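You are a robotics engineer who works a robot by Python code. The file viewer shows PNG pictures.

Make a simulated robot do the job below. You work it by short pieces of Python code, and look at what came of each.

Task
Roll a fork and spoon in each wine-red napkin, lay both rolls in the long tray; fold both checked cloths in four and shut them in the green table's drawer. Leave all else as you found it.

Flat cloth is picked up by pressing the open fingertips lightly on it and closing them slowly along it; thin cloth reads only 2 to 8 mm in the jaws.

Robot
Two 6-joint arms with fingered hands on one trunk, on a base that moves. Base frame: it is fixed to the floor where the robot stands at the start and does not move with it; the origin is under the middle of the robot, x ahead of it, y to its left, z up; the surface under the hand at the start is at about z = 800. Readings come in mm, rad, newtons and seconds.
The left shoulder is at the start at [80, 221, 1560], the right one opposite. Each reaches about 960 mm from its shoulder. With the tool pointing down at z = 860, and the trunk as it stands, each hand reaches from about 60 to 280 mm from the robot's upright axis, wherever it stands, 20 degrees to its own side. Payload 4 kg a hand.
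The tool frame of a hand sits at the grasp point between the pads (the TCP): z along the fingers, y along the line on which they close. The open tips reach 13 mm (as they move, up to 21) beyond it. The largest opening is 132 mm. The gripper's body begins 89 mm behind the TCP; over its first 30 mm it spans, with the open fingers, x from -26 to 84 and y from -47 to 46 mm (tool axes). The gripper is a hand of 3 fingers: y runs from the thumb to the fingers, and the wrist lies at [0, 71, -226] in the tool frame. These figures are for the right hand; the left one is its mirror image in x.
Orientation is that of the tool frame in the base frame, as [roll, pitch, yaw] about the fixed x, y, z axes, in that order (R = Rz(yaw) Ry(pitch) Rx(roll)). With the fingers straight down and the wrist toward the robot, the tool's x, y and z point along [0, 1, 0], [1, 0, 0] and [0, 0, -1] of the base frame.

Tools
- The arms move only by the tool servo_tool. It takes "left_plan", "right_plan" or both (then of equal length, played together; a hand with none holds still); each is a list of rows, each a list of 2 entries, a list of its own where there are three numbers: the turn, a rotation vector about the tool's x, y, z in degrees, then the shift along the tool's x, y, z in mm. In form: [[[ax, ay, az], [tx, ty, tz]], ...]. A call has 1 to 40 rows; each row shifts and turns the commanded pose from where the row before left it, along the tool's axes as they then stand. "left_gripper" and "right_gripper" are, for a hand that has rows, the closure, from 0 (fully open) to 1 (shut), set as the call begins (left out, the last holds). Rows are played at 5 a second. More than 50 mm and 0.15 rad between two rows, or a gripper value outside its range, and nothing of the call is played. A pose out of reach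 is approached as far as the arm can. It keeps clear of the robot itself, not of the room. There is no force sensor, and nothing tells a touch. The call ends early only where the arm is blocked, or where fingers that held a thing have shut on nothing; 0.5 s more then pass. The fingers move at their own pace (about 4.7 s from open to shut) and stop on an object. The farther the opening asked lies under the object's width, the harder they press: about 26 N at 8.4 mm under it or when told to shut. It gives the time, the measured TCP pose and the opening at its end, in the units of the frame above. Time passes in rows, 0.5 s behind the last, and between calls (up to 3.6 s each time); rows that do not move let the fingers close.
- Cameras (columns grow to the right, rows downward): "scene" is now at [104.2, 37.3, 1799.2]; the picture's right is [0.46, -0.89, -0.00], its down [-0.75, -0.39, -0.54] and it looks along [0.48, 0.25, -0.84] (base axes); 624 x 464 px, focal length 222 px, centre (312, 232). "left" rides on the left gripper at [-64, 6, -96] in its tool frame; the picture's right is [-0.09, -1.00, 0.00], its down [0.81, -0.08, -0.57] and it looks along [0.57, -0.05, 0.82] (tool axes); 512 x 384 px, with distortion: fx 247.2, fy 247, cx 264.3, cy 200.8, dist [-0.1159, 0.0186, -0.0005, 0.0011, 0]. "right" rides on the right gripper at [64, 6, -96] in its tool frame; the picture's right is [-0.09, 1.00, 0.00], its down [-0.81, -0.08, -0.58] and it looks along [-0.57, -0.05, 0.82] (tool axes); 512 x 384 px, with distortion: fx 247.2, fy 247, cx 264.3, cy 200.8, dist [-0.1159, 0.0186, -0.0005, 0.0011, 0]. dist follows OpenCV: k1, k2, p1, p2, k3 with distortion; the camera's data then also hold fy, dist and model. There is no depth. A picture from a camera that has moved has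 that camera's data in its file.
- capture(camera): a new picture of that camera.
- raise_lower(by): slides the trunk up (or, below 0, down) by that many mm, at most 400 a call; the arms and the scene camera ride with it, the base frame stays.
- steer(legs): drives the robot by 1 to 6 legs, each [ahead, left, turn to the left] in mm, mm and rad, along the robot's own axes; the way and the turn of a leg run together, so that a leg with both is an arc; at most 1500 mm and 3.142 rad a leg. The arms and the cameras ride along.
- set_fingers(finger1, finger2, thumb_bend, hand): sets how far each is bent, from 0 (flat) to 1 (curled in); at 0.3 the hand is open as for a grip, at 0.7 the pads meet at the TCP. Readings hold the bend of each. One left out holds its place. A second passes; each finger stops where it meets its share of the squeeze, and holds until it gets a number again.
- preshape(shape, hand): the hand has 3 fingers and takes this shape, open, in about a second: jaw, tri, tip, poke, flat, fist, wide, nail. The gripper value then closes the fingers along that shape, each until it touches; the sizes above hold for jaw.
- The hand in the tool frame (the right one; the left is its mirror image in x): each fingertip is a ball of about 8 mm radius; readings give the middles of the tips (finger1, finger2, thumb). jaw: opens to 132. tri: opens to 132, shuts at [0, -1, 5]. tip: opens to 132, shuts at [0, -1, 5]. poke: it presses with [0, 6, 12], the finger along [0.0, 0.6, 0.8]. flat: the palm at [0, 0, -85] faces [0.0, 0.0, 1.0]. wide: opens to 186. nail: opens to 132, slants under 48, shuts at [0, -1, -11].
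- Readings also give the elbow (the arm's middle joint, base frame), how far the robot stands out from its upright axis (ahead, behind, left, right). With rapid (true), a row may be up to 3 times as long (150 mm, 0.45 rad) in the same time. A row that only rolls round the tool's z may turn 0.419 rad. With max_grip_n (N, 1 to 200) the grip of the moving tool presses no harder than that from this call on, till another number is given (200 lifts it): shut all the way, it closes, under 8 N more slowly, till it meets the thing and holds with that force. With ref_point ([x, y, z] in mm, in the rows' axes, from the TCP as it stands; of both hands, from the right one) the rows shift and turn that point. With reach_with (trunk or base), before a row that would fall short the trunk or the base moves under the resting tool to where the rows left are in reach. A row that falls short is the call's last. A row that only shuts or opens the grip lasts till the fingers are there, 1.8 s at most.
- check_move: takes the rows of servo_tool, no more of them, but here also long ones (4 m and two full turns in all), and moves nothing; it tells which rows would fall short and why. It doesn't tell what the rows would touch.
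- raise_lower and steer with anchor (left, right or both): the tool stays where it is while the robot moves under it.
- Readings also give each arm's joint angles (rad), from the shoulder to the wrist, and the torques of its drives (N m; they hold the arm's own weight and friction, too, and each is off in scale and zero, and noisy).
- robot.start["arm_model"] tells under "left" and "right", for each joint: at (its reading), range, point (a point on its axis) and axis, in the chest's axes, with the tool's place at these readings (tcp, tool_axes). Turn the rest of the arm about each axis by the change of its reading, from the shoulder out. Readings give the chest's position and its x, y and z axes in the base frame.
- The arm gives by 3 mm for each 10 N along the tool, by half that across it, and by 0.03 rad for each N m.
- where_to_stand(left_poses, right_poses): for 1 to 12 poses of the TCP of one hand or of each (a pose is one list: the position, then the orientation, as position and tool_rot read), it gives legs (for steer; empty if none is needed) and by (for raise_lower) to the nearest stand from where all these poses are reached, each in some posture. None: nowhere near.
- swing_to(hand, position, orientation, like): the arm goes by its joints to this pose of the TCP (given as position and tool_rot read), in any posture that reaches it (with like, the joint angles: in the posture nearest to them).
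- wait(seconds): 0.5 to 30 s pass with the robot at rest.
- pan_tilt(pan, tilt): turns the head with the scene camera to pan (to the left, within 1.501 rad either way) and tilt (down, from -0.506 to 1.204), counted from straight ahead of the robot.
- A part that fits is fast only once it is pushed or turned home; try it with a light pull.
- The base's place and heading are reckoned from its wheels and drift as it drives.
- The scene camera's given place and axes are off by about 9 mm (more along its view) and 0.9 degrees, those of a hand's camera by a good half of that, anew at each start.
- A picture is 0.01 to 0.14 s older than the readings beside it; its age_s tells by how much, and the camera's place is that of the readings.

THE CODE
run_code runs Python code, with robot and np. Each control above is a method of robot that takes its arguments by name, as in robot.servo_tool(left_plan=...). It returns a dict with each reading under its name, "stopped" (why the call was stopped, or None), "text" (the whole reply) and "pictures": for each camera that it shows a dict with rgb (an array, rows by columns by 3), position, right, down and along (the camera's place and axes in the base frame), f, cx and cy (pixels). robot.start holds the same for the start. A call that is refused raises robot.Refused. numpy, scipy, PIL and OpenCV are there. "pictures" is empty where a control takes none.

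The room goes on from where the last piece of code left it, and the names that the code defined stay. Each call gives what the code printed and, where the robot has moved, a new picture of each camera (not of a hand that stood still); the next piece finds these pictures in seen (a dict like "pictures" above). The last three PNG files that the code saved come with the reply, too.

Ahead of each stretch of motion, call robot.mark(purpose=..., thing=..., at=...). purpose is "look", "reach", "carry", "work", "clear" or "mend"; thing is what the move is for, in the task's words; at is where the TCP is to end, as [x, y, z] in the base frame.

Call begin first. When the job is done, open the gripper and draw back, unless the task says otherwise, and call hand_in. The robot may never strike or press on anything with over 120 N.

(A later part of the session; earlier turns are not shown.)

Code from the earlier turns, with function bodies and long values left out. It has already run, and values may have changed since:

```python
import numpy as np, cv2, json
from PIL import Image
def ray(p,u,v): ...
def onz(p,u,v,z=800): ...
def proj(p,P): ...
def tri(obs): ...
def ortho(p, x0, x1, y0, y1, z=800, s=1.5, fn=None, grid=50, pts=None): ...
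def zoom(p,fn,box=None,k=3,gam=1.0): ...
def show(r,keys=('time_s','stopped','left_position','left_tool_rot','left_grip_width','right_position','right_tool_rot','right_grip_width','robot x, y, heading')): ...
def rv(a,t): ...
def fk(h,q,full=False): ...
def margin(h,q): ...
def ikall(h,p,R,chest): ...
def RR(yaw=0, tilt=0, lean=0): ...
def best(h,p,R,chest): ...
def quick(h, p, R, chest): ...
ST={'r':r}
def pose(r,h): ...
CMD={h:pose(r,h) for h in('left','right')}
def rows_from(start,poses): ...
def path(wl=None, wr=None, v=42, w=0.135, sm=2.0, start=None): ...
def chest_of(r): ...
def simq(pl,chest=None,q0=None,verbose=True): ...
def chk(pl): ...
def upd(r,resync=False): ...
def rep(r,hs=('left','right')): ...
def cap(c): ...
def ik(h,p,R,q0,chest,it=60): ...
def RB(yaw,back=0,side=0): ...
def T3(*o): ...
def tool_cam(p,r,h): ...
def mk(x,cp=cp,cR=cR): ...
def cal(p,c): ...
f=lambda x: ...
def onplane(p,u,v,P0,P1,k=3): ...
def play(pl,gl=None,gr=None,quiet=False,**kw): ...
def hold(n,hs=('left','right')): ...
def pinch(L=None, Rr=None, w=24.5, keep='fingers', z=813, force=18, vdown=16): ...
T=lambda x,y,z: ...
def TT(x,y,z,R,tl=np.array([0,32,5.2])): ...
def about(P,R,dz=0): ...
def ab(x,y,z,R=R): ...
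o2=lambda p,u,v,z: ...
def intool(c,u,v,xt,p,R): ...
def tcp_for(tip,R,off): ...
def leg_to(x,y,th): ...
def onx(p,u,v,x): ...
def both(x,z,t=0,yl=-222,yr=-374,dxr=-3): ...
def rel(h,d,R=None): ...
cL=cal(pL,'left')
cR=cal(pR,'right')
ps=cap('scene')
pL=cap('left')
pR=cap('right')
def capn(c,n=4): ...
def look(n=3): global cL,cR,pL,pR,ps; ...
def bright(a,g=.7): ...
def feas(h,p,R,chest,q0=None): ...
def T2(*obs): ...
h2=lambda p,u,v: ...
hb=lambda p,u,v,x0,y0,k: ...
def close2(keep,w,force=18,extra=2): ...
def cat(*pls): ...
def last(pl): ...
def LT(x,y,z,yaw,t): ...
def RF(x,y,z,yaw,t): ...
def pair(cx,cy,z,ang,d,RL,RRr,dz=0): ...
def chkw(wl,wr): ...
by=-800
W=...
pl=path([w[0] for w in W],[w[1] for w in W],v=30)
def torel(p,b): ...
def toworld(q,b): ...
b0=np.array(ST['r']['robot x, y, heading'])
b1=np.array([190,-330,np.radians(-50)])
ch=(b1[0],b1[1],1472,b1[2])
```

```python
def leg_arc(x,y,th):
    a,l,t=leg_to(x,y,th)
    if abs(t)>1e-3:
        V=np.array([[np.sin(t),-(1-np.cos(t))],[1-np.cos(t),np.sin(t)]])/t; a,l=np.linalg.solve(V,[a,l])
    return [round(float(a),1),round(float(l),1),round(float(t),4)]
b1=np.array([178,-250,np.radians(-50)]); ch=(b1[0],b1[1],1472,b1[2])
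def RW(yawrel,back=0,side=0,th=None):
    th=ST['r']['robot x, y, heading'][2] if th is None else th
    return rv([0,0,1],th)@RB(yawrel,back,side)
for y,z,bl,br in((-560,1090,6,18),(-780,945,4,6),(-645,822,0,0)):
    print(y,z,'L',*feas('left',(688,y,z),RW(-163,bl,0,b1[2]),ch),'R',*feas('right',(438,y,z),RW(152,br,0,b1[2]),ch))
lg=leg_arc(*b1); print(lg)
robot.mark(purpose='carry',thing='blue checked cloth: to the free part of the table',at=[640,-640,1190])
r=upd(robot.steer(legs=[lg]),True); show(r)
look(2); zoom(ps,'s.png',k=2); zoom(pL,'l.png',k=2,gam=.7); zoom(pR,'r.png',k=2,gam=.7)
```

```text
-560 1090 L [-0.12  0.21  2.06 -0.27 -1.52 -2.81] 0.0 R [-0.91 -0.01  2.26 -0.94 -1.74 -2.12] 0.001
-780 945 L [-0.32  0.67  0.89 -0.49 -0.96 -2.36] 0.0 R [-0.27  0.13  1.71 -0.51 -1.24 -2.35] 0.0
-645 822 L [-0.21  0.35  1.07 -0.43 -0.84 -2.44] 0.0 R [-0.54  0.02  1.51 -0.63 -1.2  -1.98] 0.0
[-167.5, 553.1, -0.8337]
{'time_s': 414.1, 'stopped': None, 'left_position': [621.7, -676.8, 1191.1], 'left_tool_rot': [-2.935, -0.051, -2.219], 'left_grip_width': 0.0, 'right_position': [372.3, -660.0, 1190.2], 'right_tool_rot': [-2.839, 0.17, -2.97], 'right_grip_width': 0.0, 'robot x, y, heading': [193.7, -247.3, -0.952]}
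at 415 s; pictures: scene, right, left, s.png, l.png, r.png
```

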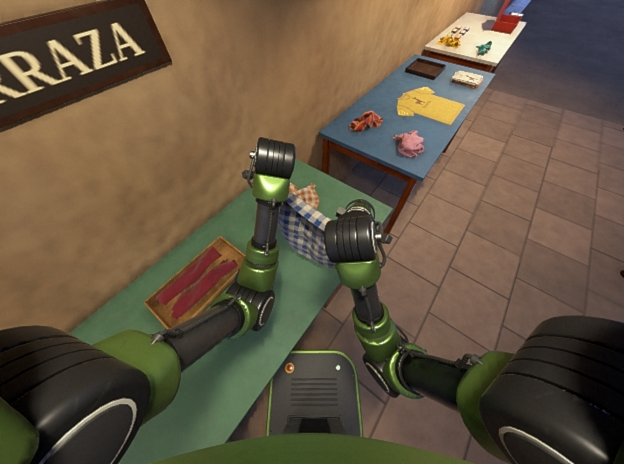

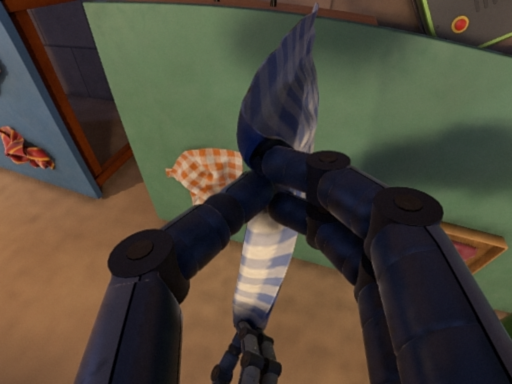

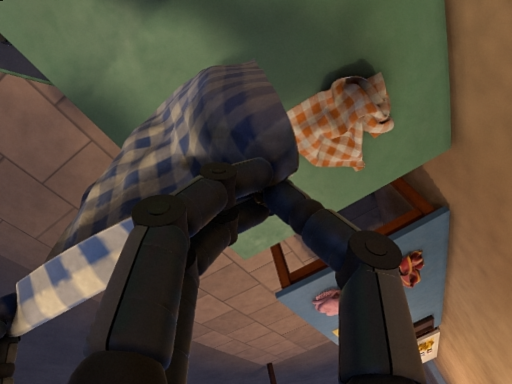

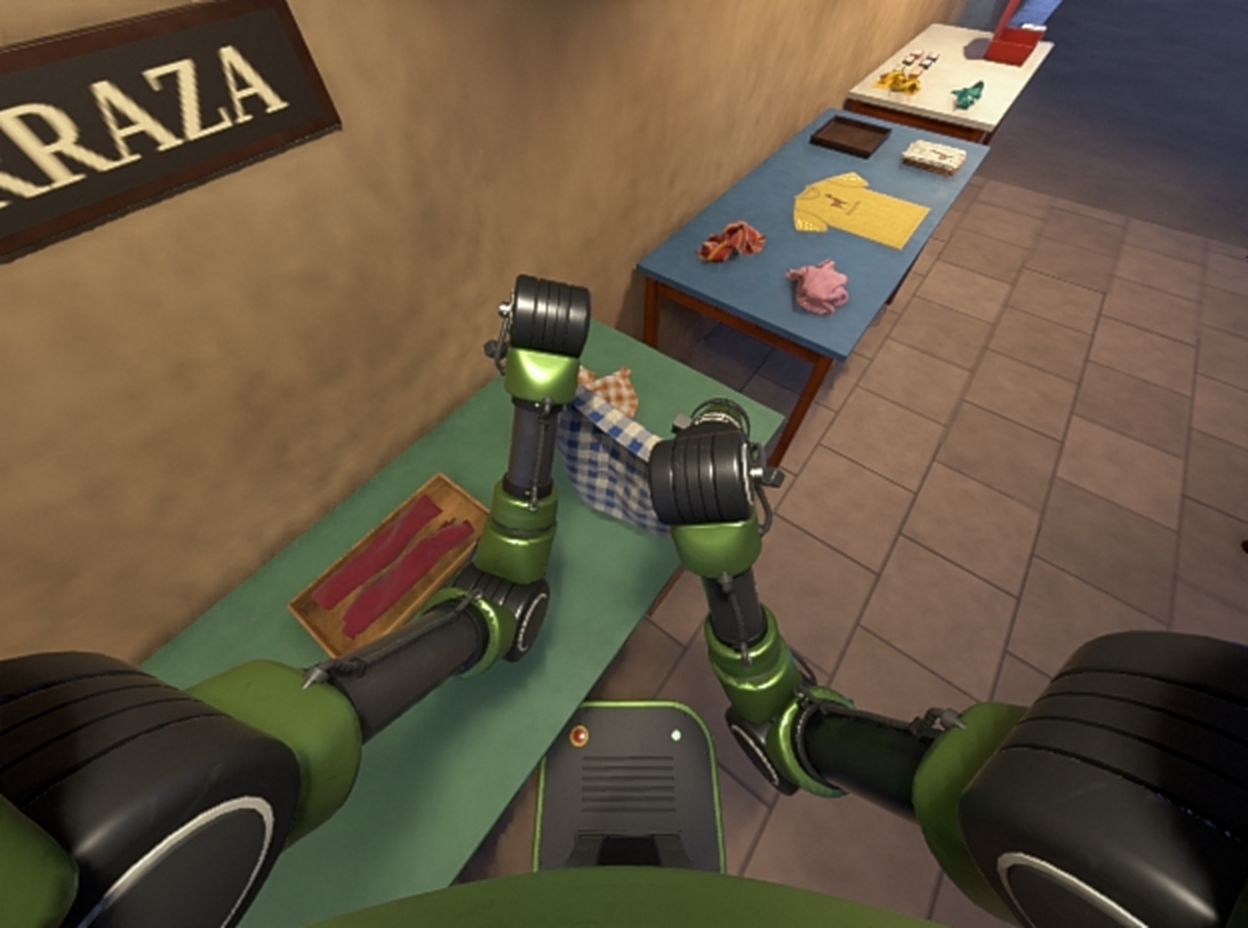

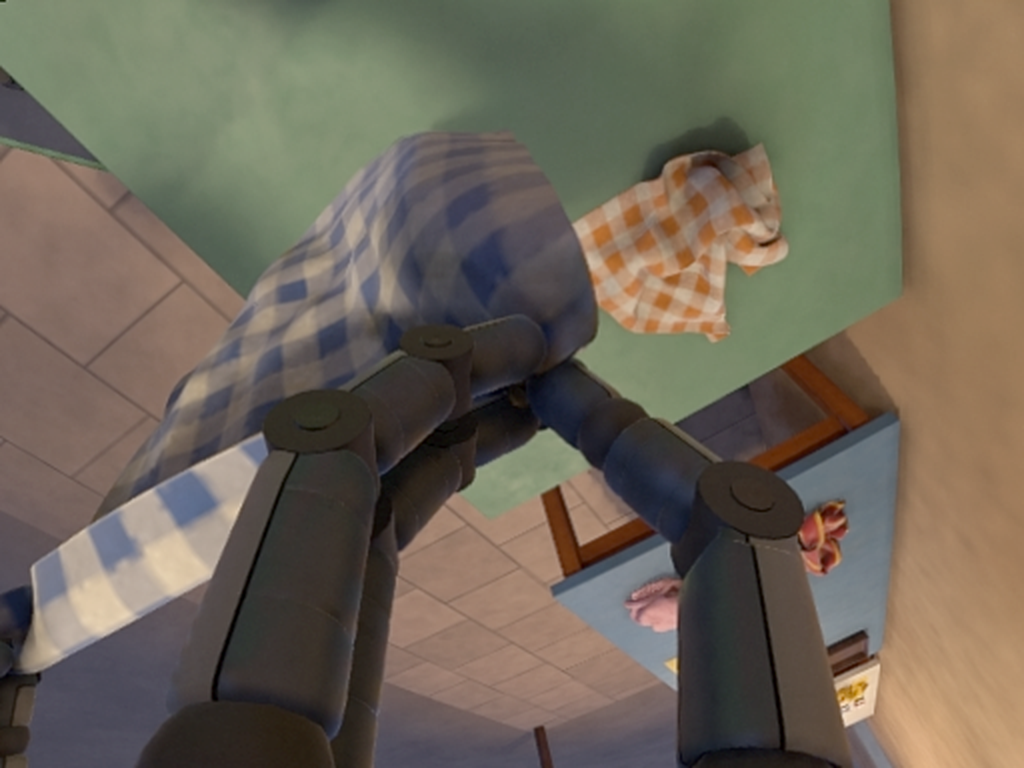

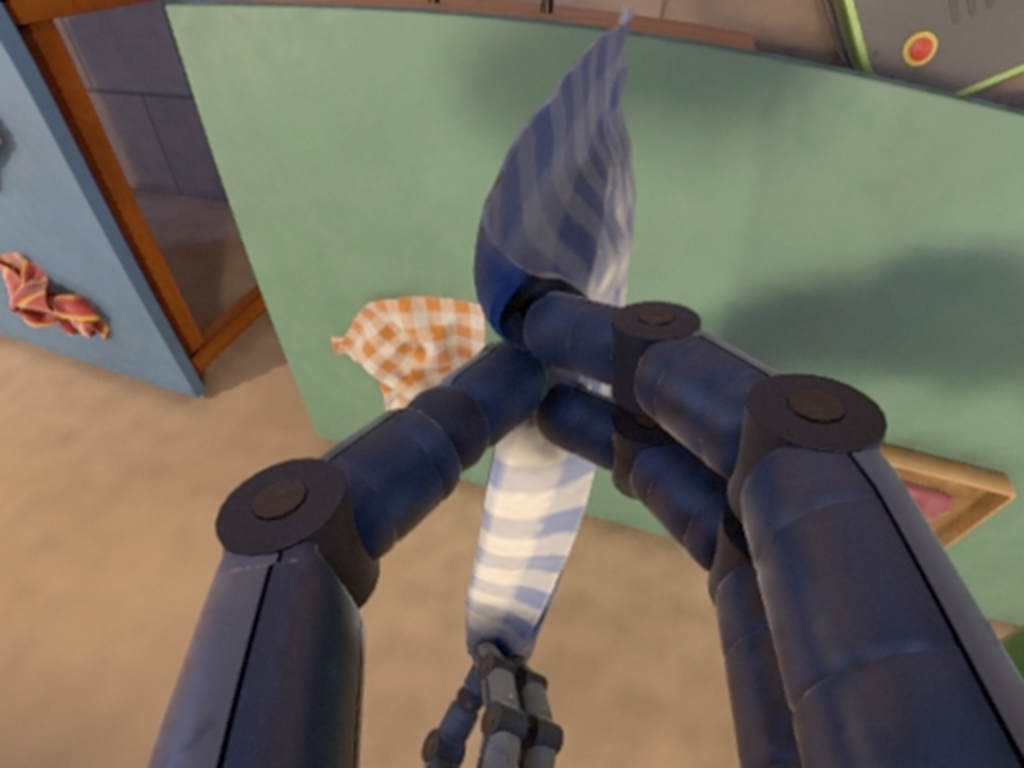

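```python
print('front edge',[o2(cR,u,v,801).round() for u,v in((167,4),(500,16),(800,57),(1000,108))])
print('tray near-left',o2(cR,1010,480,830).round(),'far edge',[o2(cR,u,v,801).round() for u,v in((318,432),(650,532))])
print('table corners L',o2(cL,490,518,801).round(),o2(cL,902,297,801).round(),'orange far corner',o2(cL,762,145,803).round())
print('bottom corners',o2(cR,627,8,911).round(),o2(cL,513,133,911).round())
ortho(cR,300,1000,-1250,-100,z=801,s=1,fn='o.png')
print(CMD)
```

```text
front edge [array([  346., -1163.,   801.]), array([ 357., -801.,  801.]), array([ 362., -561.,  801.]), array([ 371., -405.,  801.])]
tray near-left [ 727. -164.  830.] far edge [array([ 1047., -1196.,   801.]), array([1084., -535.,  801.])]
table corners L [  349. -1154.   801.] [ 1035. -1184.   801.] orange far corner [ 887. -861.  803.]
bottom corners [ 332. -683.  911.] [ 668. -688.  911.]
{'left': (array([ 621.7, -676.8, 1191.1]), array([[-0.6 , -0.79,  0.13],
       [-0.8 ,  0.58, -0.16],
       [ 0.05, -0.2 , -0.98]])), 'right': (array([ 372.3, -660. , 1190.2]), array([[-0.97, -0.11,  0.21],
       [-0.17,  0.95, -0.27],
       [-0.17, -0.29, -0.94]]))}
at 415 s; pictures: o.png
```

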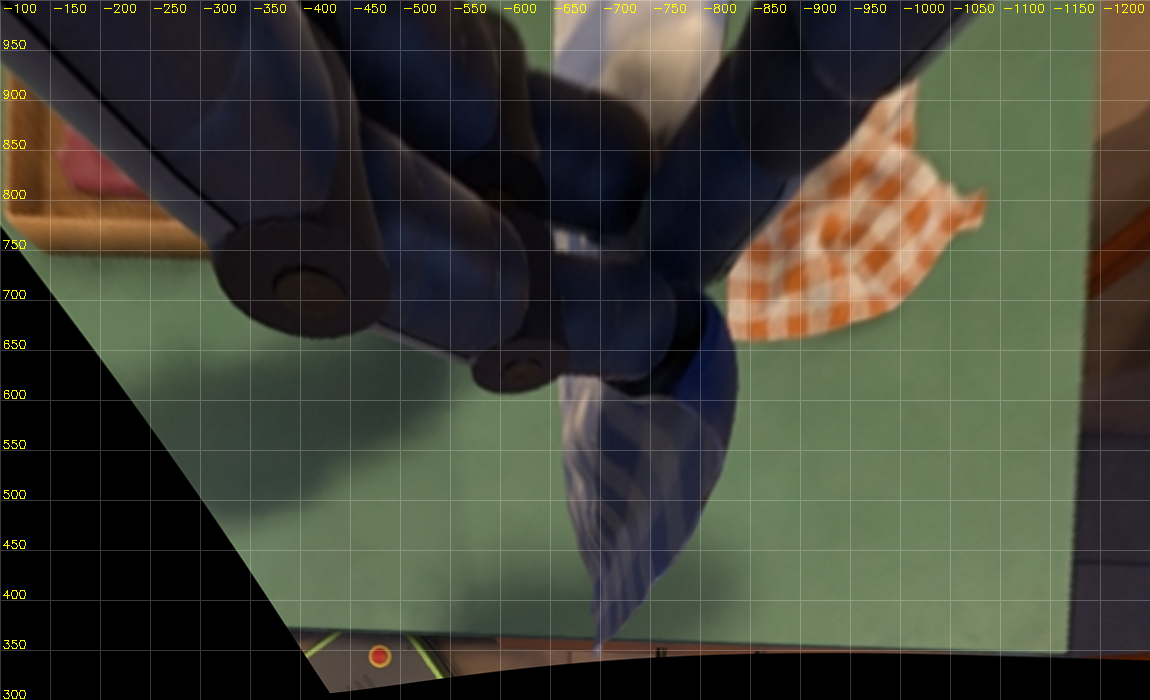

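```python
def pr(y,z,bl,br,xl=673,xr=423,dy=-6):
    s=0.03*(y+600); return ([xl+s,y+dy,z],RW(-163,bl)),([xr+s,y,z],RW(152,br))
W=[pr(-600,1160,10,19),pr(-556,1100,8,17),pr(-585,1060,8,16),pr(-690,985,6,12),pr(-800,912,4,8),pr(-765,900,2,4),pr(-705,878,0,0),pr(-668,850,0,0)]
vs=[30,26,16,22,22,14,16,12]
pl=path([w[0]+(v,) for w,v in zip(W,vs)],[w[1]+(v,) for w,v in zip(W,vs)]); simq(pl)
robot.mark(purpose='work',thing='blue checked cloth: first fold',at=[671,-674,850])
if chk(pl): r=play(pl)
look(3); zoom(pL,'l.png',k=2,gam=.7); zoom(pR,'r.png',k=2,gam=.7)
a=ortho(cL,340,780,-850,-530,z=803,s=2); b=ortho(cR,340,780,-850,-530,z=803,s=2)
Image.fromarray(bright(np.hstack([a,b]))).save('o.png')
```

```text
left 34 rows maxerr 0.001 min [-0.32  0.12  0.9  -0.49 -1.67 -2.84] max [-0.09  0.61  2.2  -0.25 -0.91 -2.36] maxstep 0.13
right 34 rows maxerr 0.001 min [-0.96 -0.06  1.6  -0.97 -1.82 -2.5 ] max [-0.3   0.1   2.52 -0.56 -1.15 -2.03] maxstep 0.08
check: every row is in reach
t=422.4 left [ 671.9 -672.8  850. ] err [0.94 1.2  0.  ] rot 0.001 w 0.0 tips [[-11.9, 4.1, 4.9], [11.2, 3.1, 5.6], [-0.1, -9.5, 3.9]] q [-0.21  0.29  1.25 -0.39 -0.95 -2.5 ]
t=422.4 right [ 421.5 -667.   850.5] err [0.54 1.   0.5 ] rot 0.002 w 0.0 tips [[12.1, 5.3, 4.6], [-12.2, 5.5, 5.5], [0.2, -6.5, 5.0]] q [-0.53 -0.    1.62 -0.62 -1.27 -2.04]
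at 422 s; pictures: scene, right, left, l.png, r.png, o.png
```

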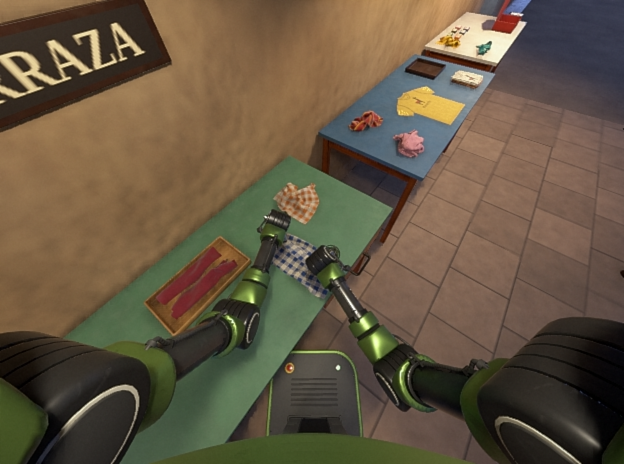

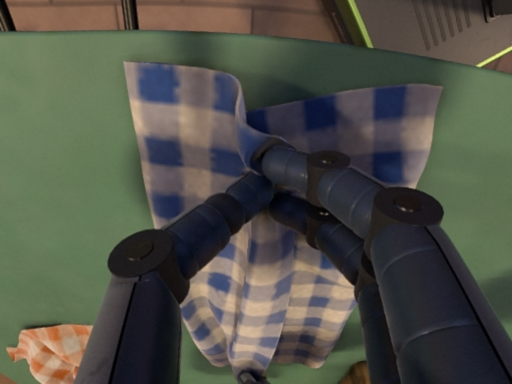

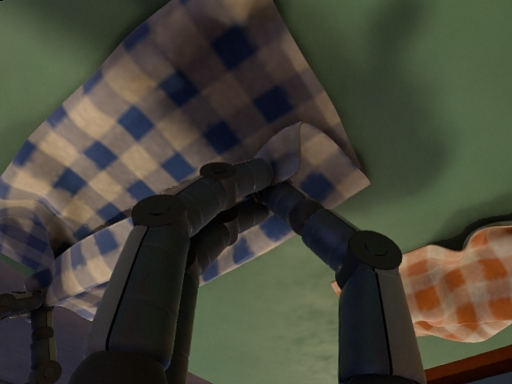

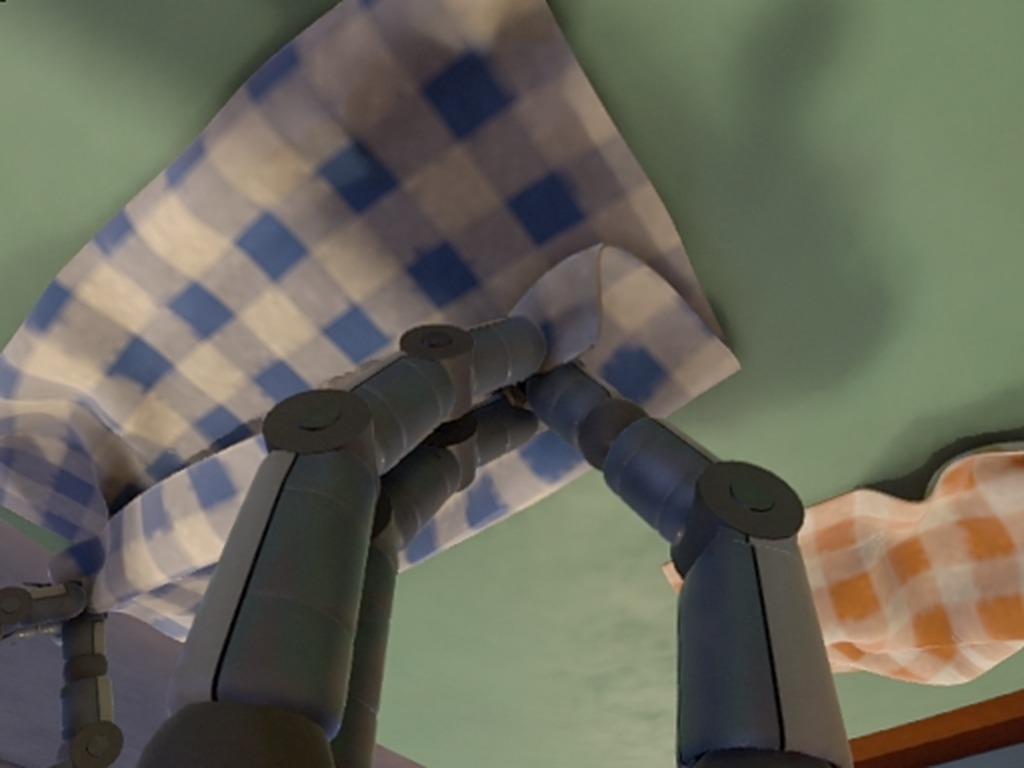

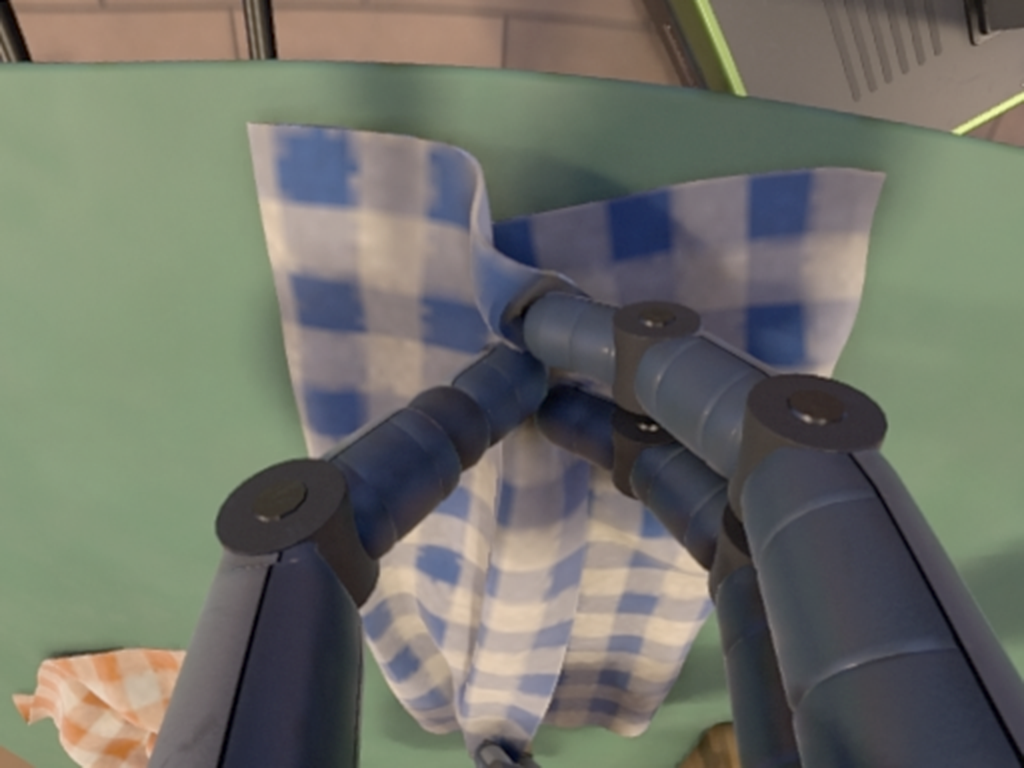

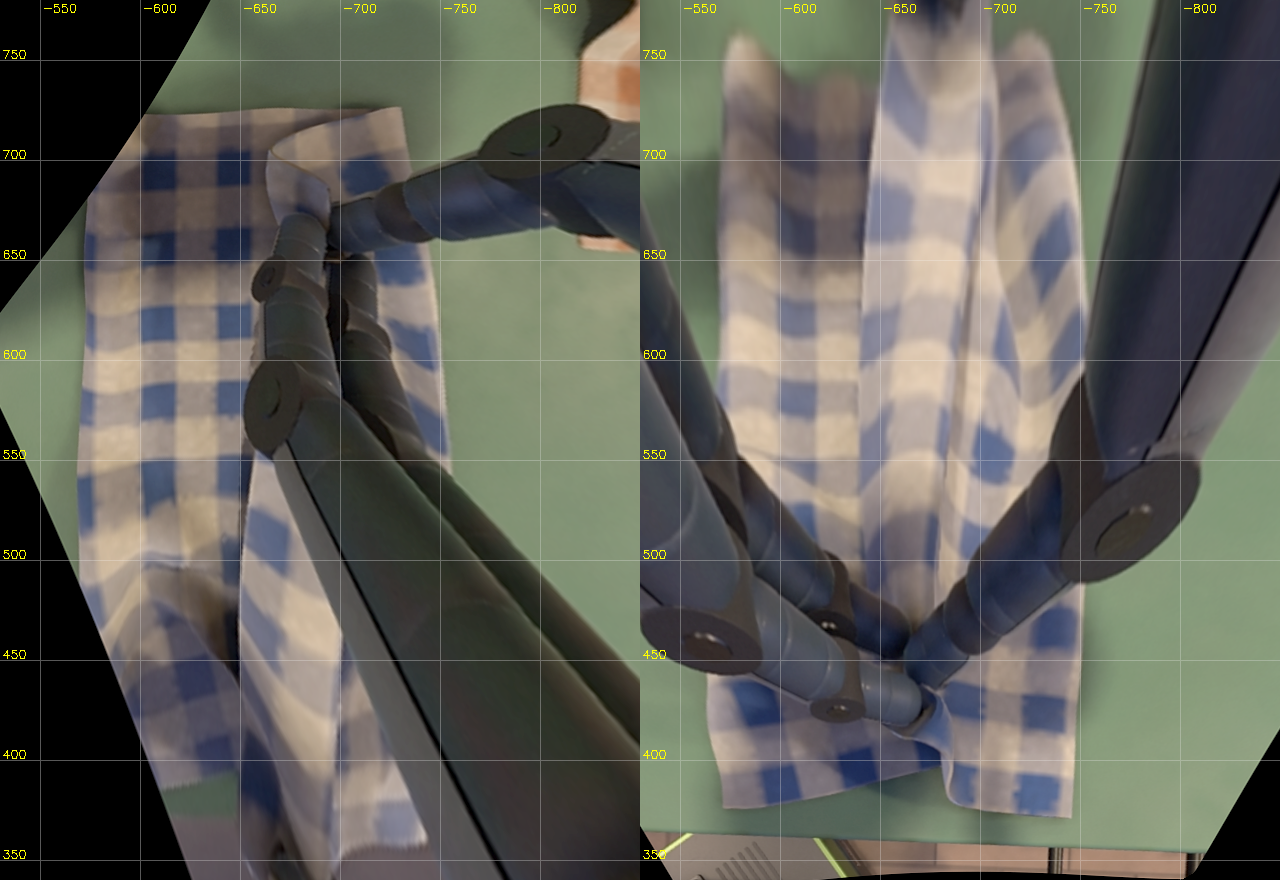

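```python
pl=path([([674,-662,840],RW(-140)),([676,-655,828],RW(-122))],[([421,-654,840],RW(167)),([421,-648,828],RW(177))],v=8,w=.11,sm=1.5); simq(pl)
if chk(pl): r=play(pl)
look(3); zoom(pL,'l.png',k=2,gam=.7); zoom(pR,'r.png',k=2,gam=.7)
a=ortho(cL,340,780,-850,-530,z=805,s=2); b=ortho(cR,340,780,-850,-530,z=805,s=2)
Image.fromarray(bright(np.hstack([a,b]))).save('o.png')
```

```text
left 9 rows maxerr 0.001 min [-0.24  0.3   1.04 -0.7  -1.26 -2.46] max [-0.21  0.39  1.23 -0.41 -0.95 -1.72] maxstep 0.12
right 9 rows maxerr 0.001 min [-0.54 -0.06  1.6  -0.61 -1.25 -2.43] max [-0.53  0.01  1.63 -0.43 -0.99 -2.05] maxstep 0.06
check: every row is in reach
t=424.6 left [ 676.2 -655.   829.2] err [0.2 0.  1.2] rot 0.003 w 0.0 tips [[-11.9, 4.1, 4.9], [11.2, 3.1, 5.6], [-0.1, -9.5, 3.9]] q [-0.26  0.38  1.06 -0.7  -1.27 -1.73]
t=424.6 right [ 421.6 -648.2  828.6] err [ 0.6 -0.2  0.6] rot 0.005 w 0.0 tips [[12.1, 5.3, 4.6], [-12.2, 5.5, 5.5], [0.2, -6.5, 5.0]] q [-0.52 -0.08  1.64 -0.44 -0.99 -2.42]
at 425 s; pictures: scene, right, left, l.png, r.png, o.png
```

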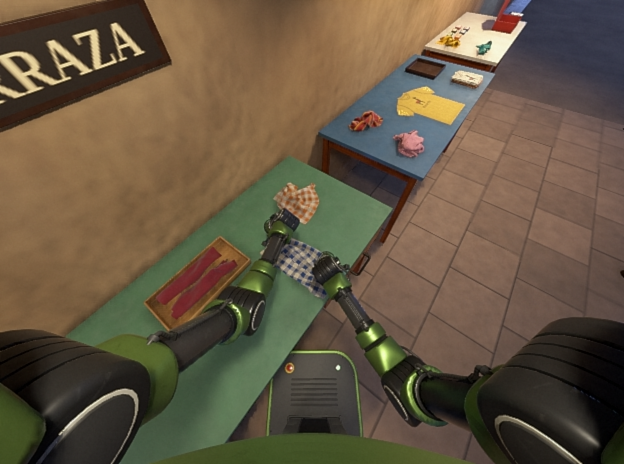

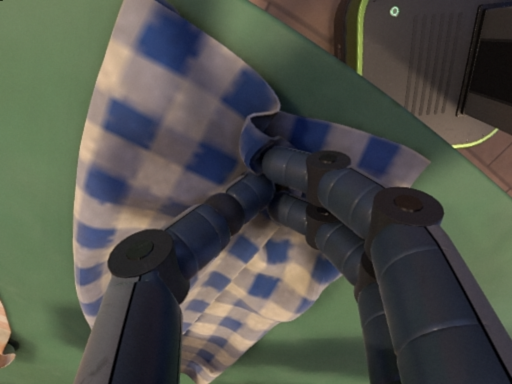

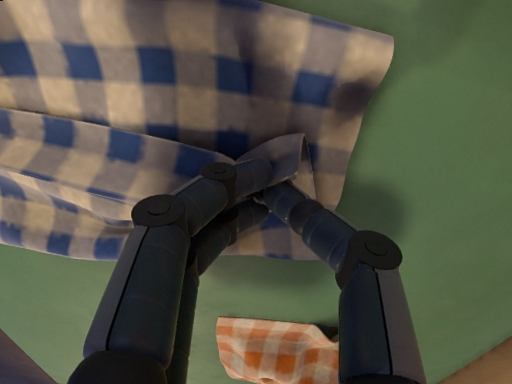

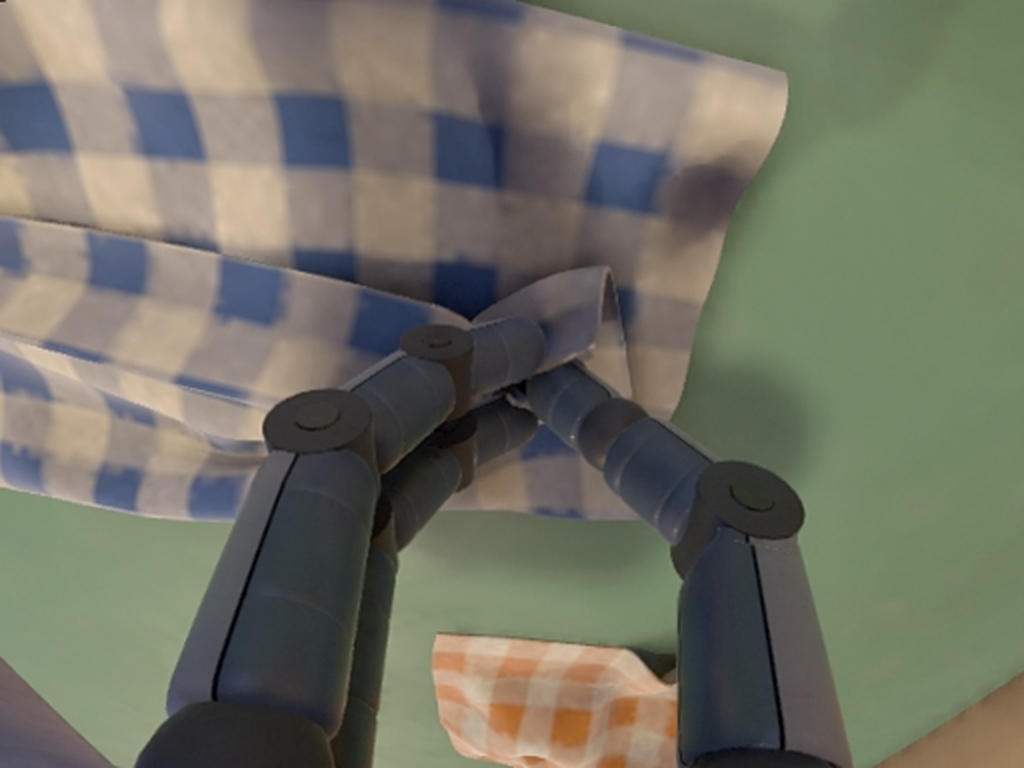

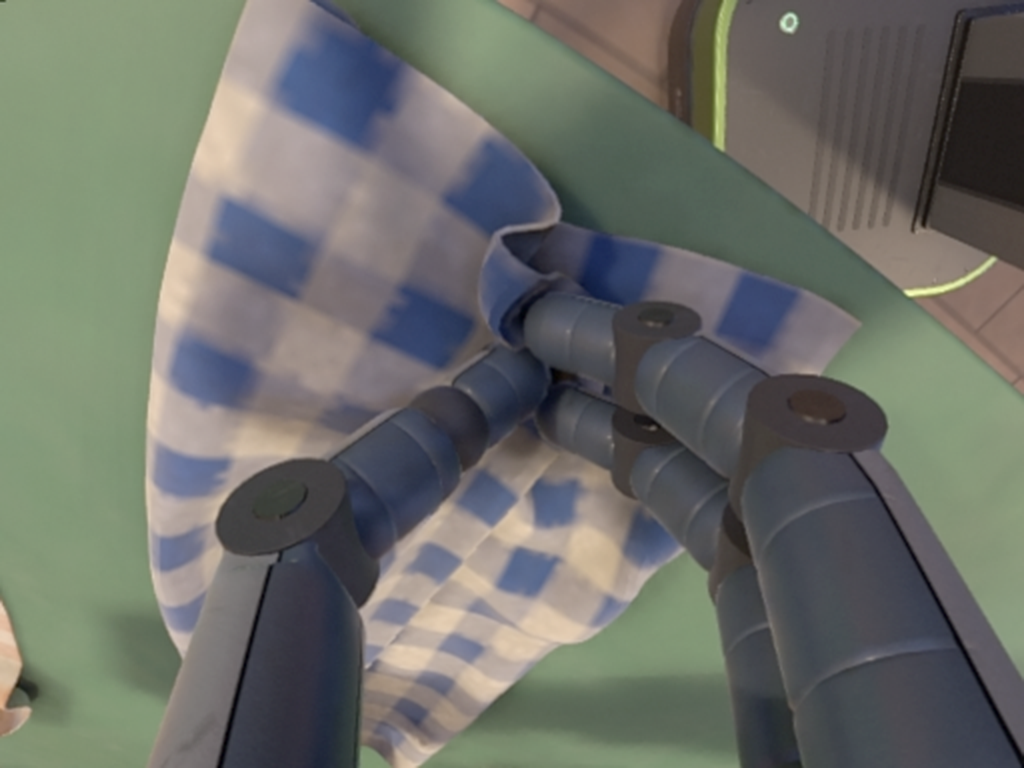

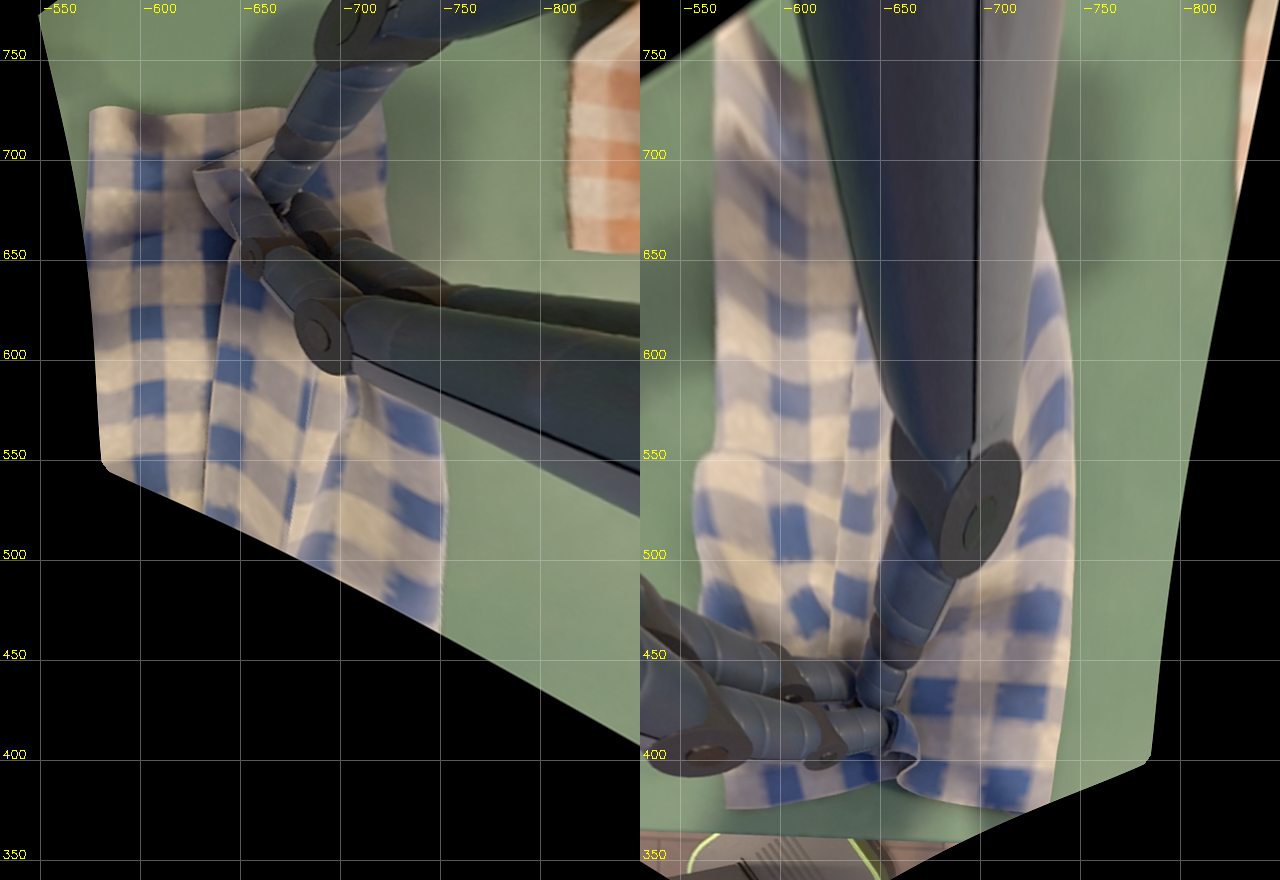

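```python
pl=path([([678,-642,828],RW(-122))],[([420,-628,828],RW(177))],v=7,sm=1); r=play(pl)
robot.mark(purpose='clear',thing='blue checked cloth',at=[690,-650,930])
pl0=hold(6)
p1=path([([680,-640,860],RW(-122),12),([690,-650,935],RW(-150))],[([420,-628,860],RW(177),12),([420,-650,935],RW(165))],v=25)
pl=cat(pl0,p1); simq(pl)
if chk(pl): r=play(pl,gl=.72,gr=.72)
look(3); zoom(pL,'l.png',k=2,gam=.7); zoom(pR,'r.png',k=2,gam=.7)
a=ortho(cL,340,780,-850,-530,z=805,s=2); b=ortho(cR,340,780,-850,-530,z=805,s=2)
Image.fromarray(bright(np.hstack([a,b]))).save('o.png')
```

```text
t=426.0 left [ 677.9 -641.5  829.2] err [-0.1  0.5  1.2] rot 0.003 w 0.0 tips [[-11.9, 4.1, 4.9], [11.2, 3.1, 5.6], [-0.1, -9.5, 3.9]] q [-0.24  0.34  1.12 -0.69 -1.28 -1.75]
t=426.0 right [ 420.4 -628.   828.1] err [0.4 0.  0.1] rot 0.005 w 0.0 tips [[12.1, 5.3, 4.6], [-12.2, 5.5, 5.5], [0.2, -6.5, 5.0]] q [-0.58 -0.1   1.66 -0.47 -1.02 -2.37]
left 15 rows maxerr 0.001 min [-0.23  0.28  1.1  -0.69 -1.33 -2.42] max [-0.18  0.35  1.51 -0.45 -1.25 -1.74] maxstep 0.15
right 15 rows maxerr 0.001 min [-0.58 -0.09  1.64 -0.5  -1.37 -2.41] max [-0.55 -0.03  1.89 -0.44 -1.01 -2.35] maxstep 0.07
check: every row is in reach
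t=430.2 left [ 690.7 -648.9  935.7] err [0.7 1.1 0.7] rot 0.004 w 37.6 tips [[-11.6, 25.7, 5.6], [12.4, 26.6, 5.1], [-0.7, -28.2, 3.3]] q [-0.19  0.28  1.52 -0.46 -1.26 -2.42]
t=430.2 right [ 420.1 -649.6  934.9] err [ 0.1  0.4 -0.1] rot 0.005 w 38.5 tips [[12.5, 26.9, 6.1], [-12.3, 27.0, 4.9], [-0.3, -28.0, 4.7]] q [-0.55 -0.04  1.92 -0.5  -1.37 -2.35]
at 430 s; pictures: scene, right, left, l.png, r.png, o.png
```

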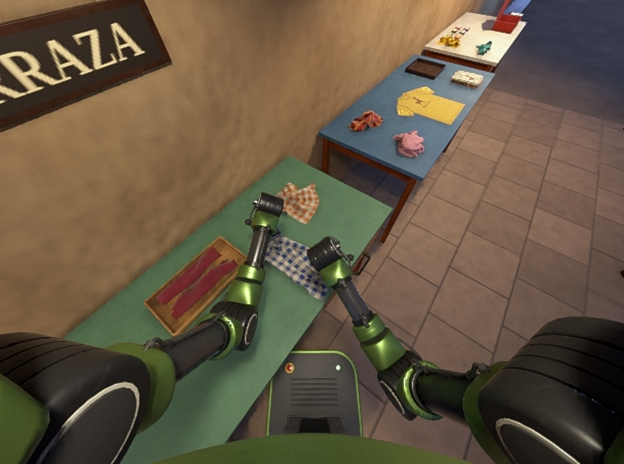

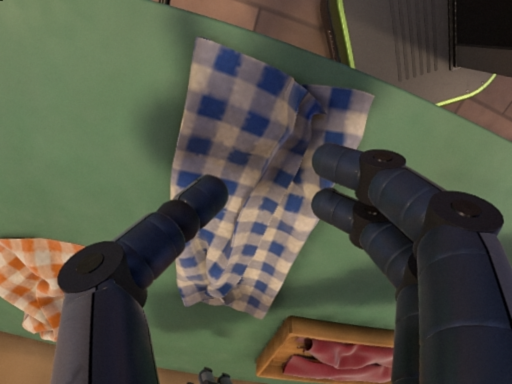

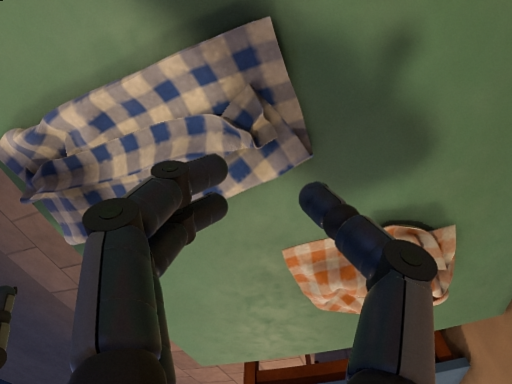

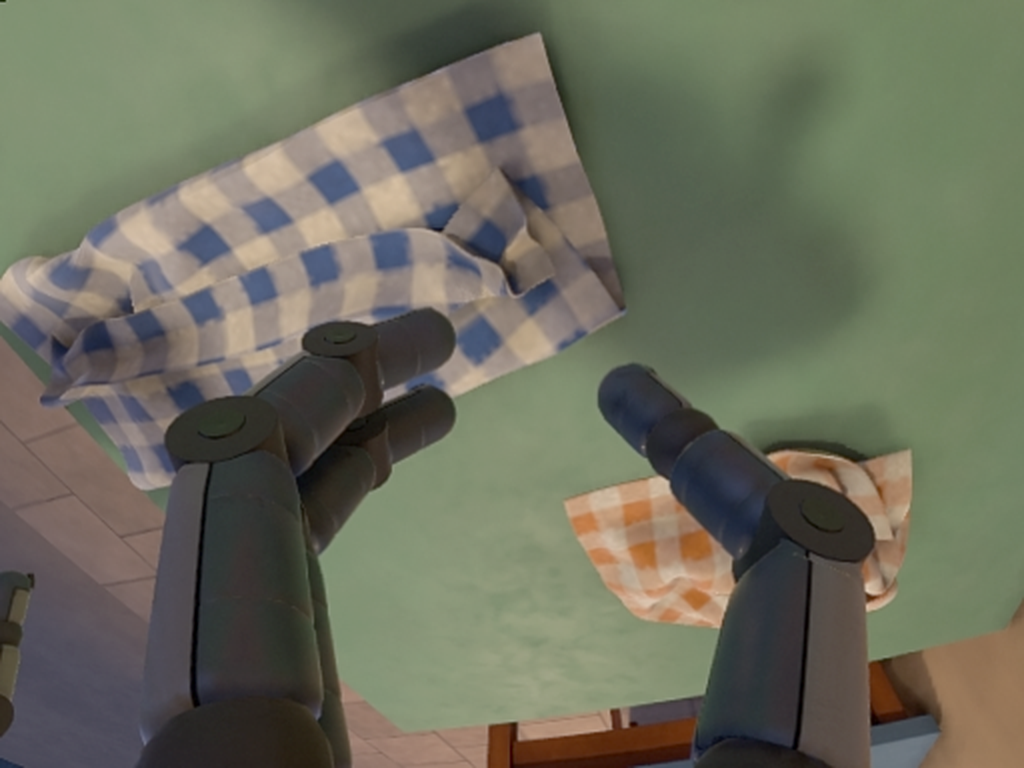

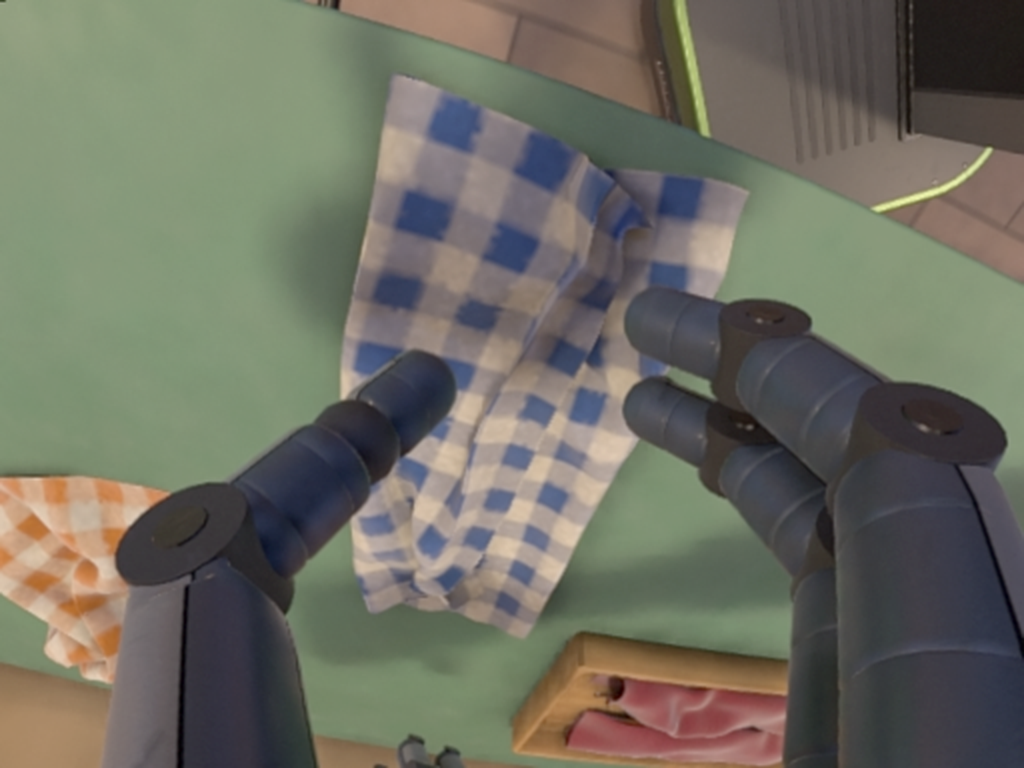

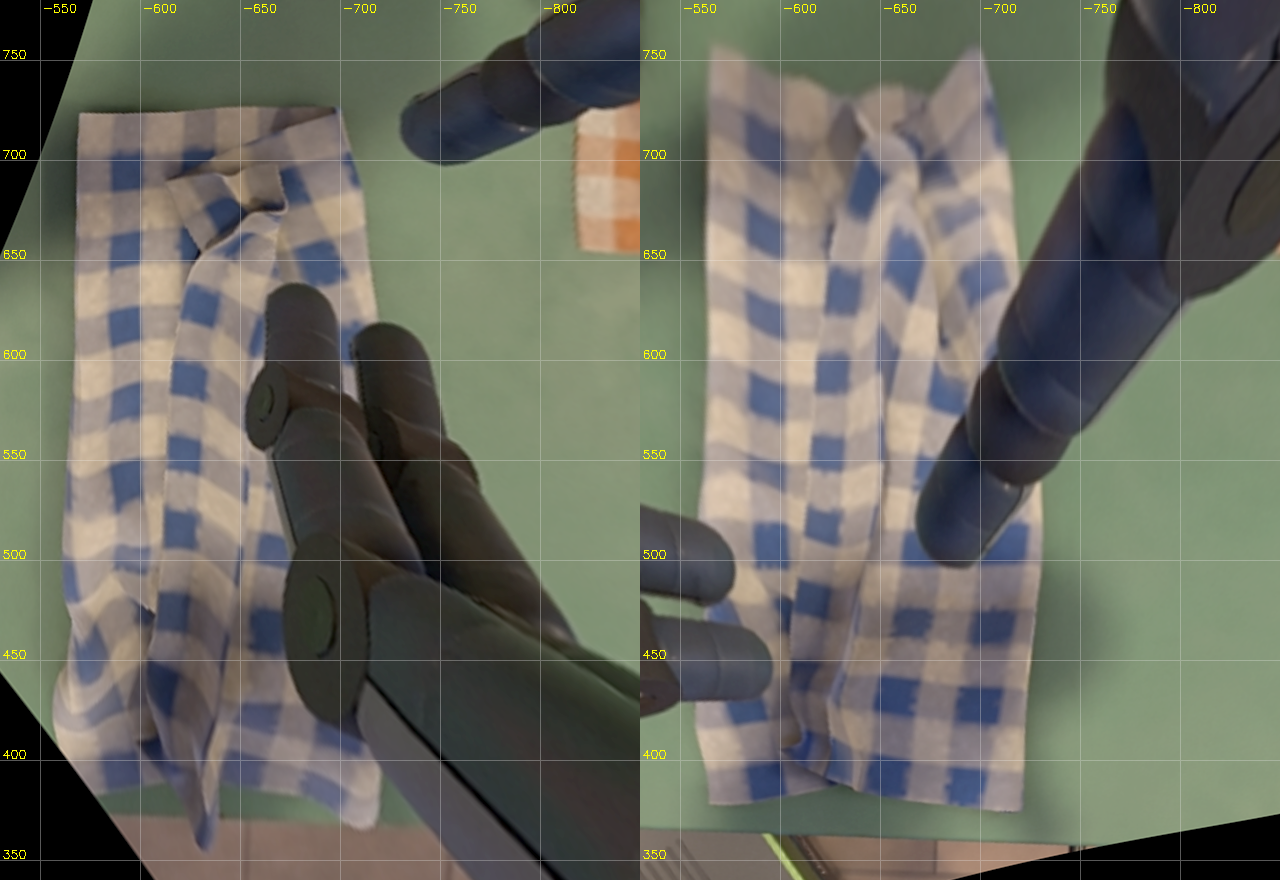

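```python
qL=np.array([-0.4,0.4,0,1.2,-0.5,-1.4,-0.5]); qR=np.array(ST['r']['right_joint angles'])
b=ST['r']['robot x, y, heading']; print(b,chest_of(ST['r']))
for bx,by,th,cz in((193.7,-247,-0.952,1472),(193.7,-247,-0.952,1380),(220,-400,-0.8,1400),(220,-400,-0.8,1450),(200,-480,-0.62,1430)):
    ch=(bx,by,cz,th); print(ch)
    for y,z in((-724,813),(-724,990),(-580,822),(-880,830)):
        print('  ',y,z,'L-90',*feas('left',(688,y,z),RR(-90),ch,qL),'L120',*feas('left',(688,y,z),RR(125),ch),'R',*feas('right',(412,y,z),RR(90),ch,qR))
```

```text
[193.9, -247.1, -0.952] (196.4, -250.5, 1472.2, -0.952)
(193.7, -247, 1472, -0.952)
   -724 813 L-90 [-0.2   0.88  0.21 -0.26 -1.62 -0.36] 0.211 L120 [-0.17  0.51  0.79 -0.18 -0.62 -2.86] 0.0 R [-0.41  0.11  1.38 -0.64 -1.17 -1.96] 0.0
   -724 990 L-90 [-0.2   1.04  0.34 -0.29 -2.01 -0.46] 0.018 L120 [-0.17  0.45  1.41 -0.11 -1.18 -2.97] 0.0 R [-0.41  0.14  1.86 -0.58 -1.59 -2.25] 0.0
   -580 822 L-90 [-0.09  0.52  0.8  -0.35 -1.93 -0.55] 0.0 L120 [-0.03  0.09  1.43 -0.02 -0.82 -3.  ] 0.112 R [-0.75 -0.04  1.58 -0.69 -1.42 -1.7 ] 0.0
   -880 830 L-90 [-0.28  0.97  0.21 -0.22 -1.55 -0.29] 0.526 L120 [-0.27  0.9   0.21 -0.45 -0.37 -2.52] 0.235 R [-0.14  0.4   1.02 -0.57 -0.96 -2.16] 0.0
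(193.7, -247, 1380, -0.952)
   -724 813 L-90 [-0.2   0.99  0.21 -0.27 -1.8  -0.4 ] 0.087 L120 [-0.17  0.44  1.19 -0.13 -0.94 -2.94] 0.0 R [-0.41  0.09  1.67 -0.59 -1.39 -2.12] 0.0
   -724 990 L-90 [-0.2   1.36  0.03 -0.28 -1.98 -0.44] 0.181 L120 [-0.17  0.53  1.57 -0.11 -1.41 -3.  ] 0.001 R [-0.41  0.25  2.01 -0.6  -1.81 -2.4 ] 0.0
   -580 822 L-90 [-0.1   0.46  1.18 -0.42 -2.01 -0.68] 0.28 L120 [-0.03  0.09  1.7  -0.02 -1.09 -3.  ] 0.122 R [-0.75 -0.04  1.85 -0.68 -1.63 -1.87] 0.0
   -880 830 L-90 [-0.28  1.07  0.21 -0.22 -1.7  -0.32] 0.418 L120 [-0.27  1.01  0.21 -0.33 -0.52 -2.65] 0.1 R [-0.14  0.37  1.34 -0.49 -1.21 -2.32] 0.0
(220, -400, 1400, -0.8)
   -724 813 L-90 [-0.29  0.52  1.   -0.36 -2.01 -0.58] 0.157 L120 [-0.23  0.11  1.58 -0.06 -1.   -3.  ] 0.053 R [-0.65 -0.21  1.93 -0.69 -1.59 -1.78] 0.0
   -724 990 L-90 [-0.31  0.56  1.48 -0.59 -2.01 -0.89] 0.734 L120 [-0.23  0.24  1.96 -0.05 -1.5  -3.  ] 0.082 R [-0.65 -0.06  2.33 -0.78 -2.01 -2.16] 0.001
   -580 822 L-90 [-0.14  0.14  1.58 -0.51 -2.01 -0.85] 0.3 L120 [-0.03 -0.19  1.94  0.06 -1.06 -3.  ] 0.287 R [-1.12 -0.18  1.92 -0.7  -1.91 -1.44] 0.0
   -880 830 L-90 [-0.39  1.    0.21 -0.24 -1.78 -0.36] 0.156 L120 [-0.38  0.53  1.03 -0.18 -0.88 -2.86] 0.001 R [-0.21 -0.06  1.83 -0.58 -1.37 -2.16] 0.0
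(220, -400, 1450, -0.8)
   -724 813 L-90 [-0.29  0.56  0.77 -0.33 -1.96 -0.51] 0.0 L120 [-0.23  0.12  1.43 -0.06 -0.86 -3.  ] 0.042 R [-0.65 -0.21  1.78 -0.69 -1.48 -1.69] 0.0
   -724 990 L-90 [-0.3   0.52  1.37 -0.49 -2.01 -0.78] 0.592 L120 [-0.23  0.18  1.88 -0.05 -1.36 -3.  ] 0.075 R [-0.65 -0.13  2.24 -0.73 -1.89 -2.03] 0.0
   -580 822 L-90 [-0.14  0.14  1.42 -0.46 -2.01 -0.77] 0.136 L120 [-0.04 -0.19  1.79  0.05 -0.91 -3.  ] 0.285 R [-1.12 -0.18  1.78 -0.67 -1.8  -1.34] 0.001
   -880 830 L-90 [-0.39  0.94  0.21 -0.24 -1.68 -0.34] 0.219 L120 [-0.38  0.57  0.81 -0.21 -0.71 -2.81] 0.0 R [-0.21 -0.06  1.68 -0.6  -1.25 -2.08] 0.0
(200, -480, 1430, -0.62)
   -724 813 L-90 [-0.36  0.47  0.99 -0.41 -2.01 -0.66] 0.034 L120 [-0.29  0.08  1.54  0.02 -0.92 -3.  ] 0.205 R [-0.8  -0.26  1.88 -0.69 -1.73 -1.46] 0.0
   -724 990 L-90 [-0.38  0.49  1.5  -0.62 -2.01 -0.99] 0.611 L120 [-0.28  0.17  1.95  0.03 -1.43 -3.  ] 0.2 R [-0.8  -0.16  2.32 -0.84 -2.01 -1.87] 0.149
   -580 822 L-90 [-0.18  0.12  1.51 -0.55 -2.01 -0.94] 0.121 L120 [-0.07 -0.18  1.85  0.12 -0.99 -3.  ] 0.447 R [-1.23 -0.11  1.77 -0.62 -2.01 -1.14] 0.022
   -880 830 L-90 [-0.49  0.95  0.21 -0.29 -1.72 -0.42] 0.138 L120 [-0.45  0.47  1.04 -0.1  -0.82 -2.98] 0.0 R [-0.26 -0.22  1.9  -0.65 -1.43 -1.92] 0.001
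at 430 s; pictures: none, as the robot has not moved
```

```python
look(6)
zoom(pL,'l.png',box=(190,60,320,190),k=8,gam=.6); zoom(pR,'r.png',box=(230,50,380,200),k=7,gam=.6); zoom(pR,'r2.png',box=(165,200,295,330),k=8,gam=.6)
print(T2(h2(cL,42,403),h2(cR,615,180)))
```

```text
(array([ 387.9, -627.3,  825.7]), [0.4, 0.4])
at 430 s; pictures: l.png, r.png, r2.png
```

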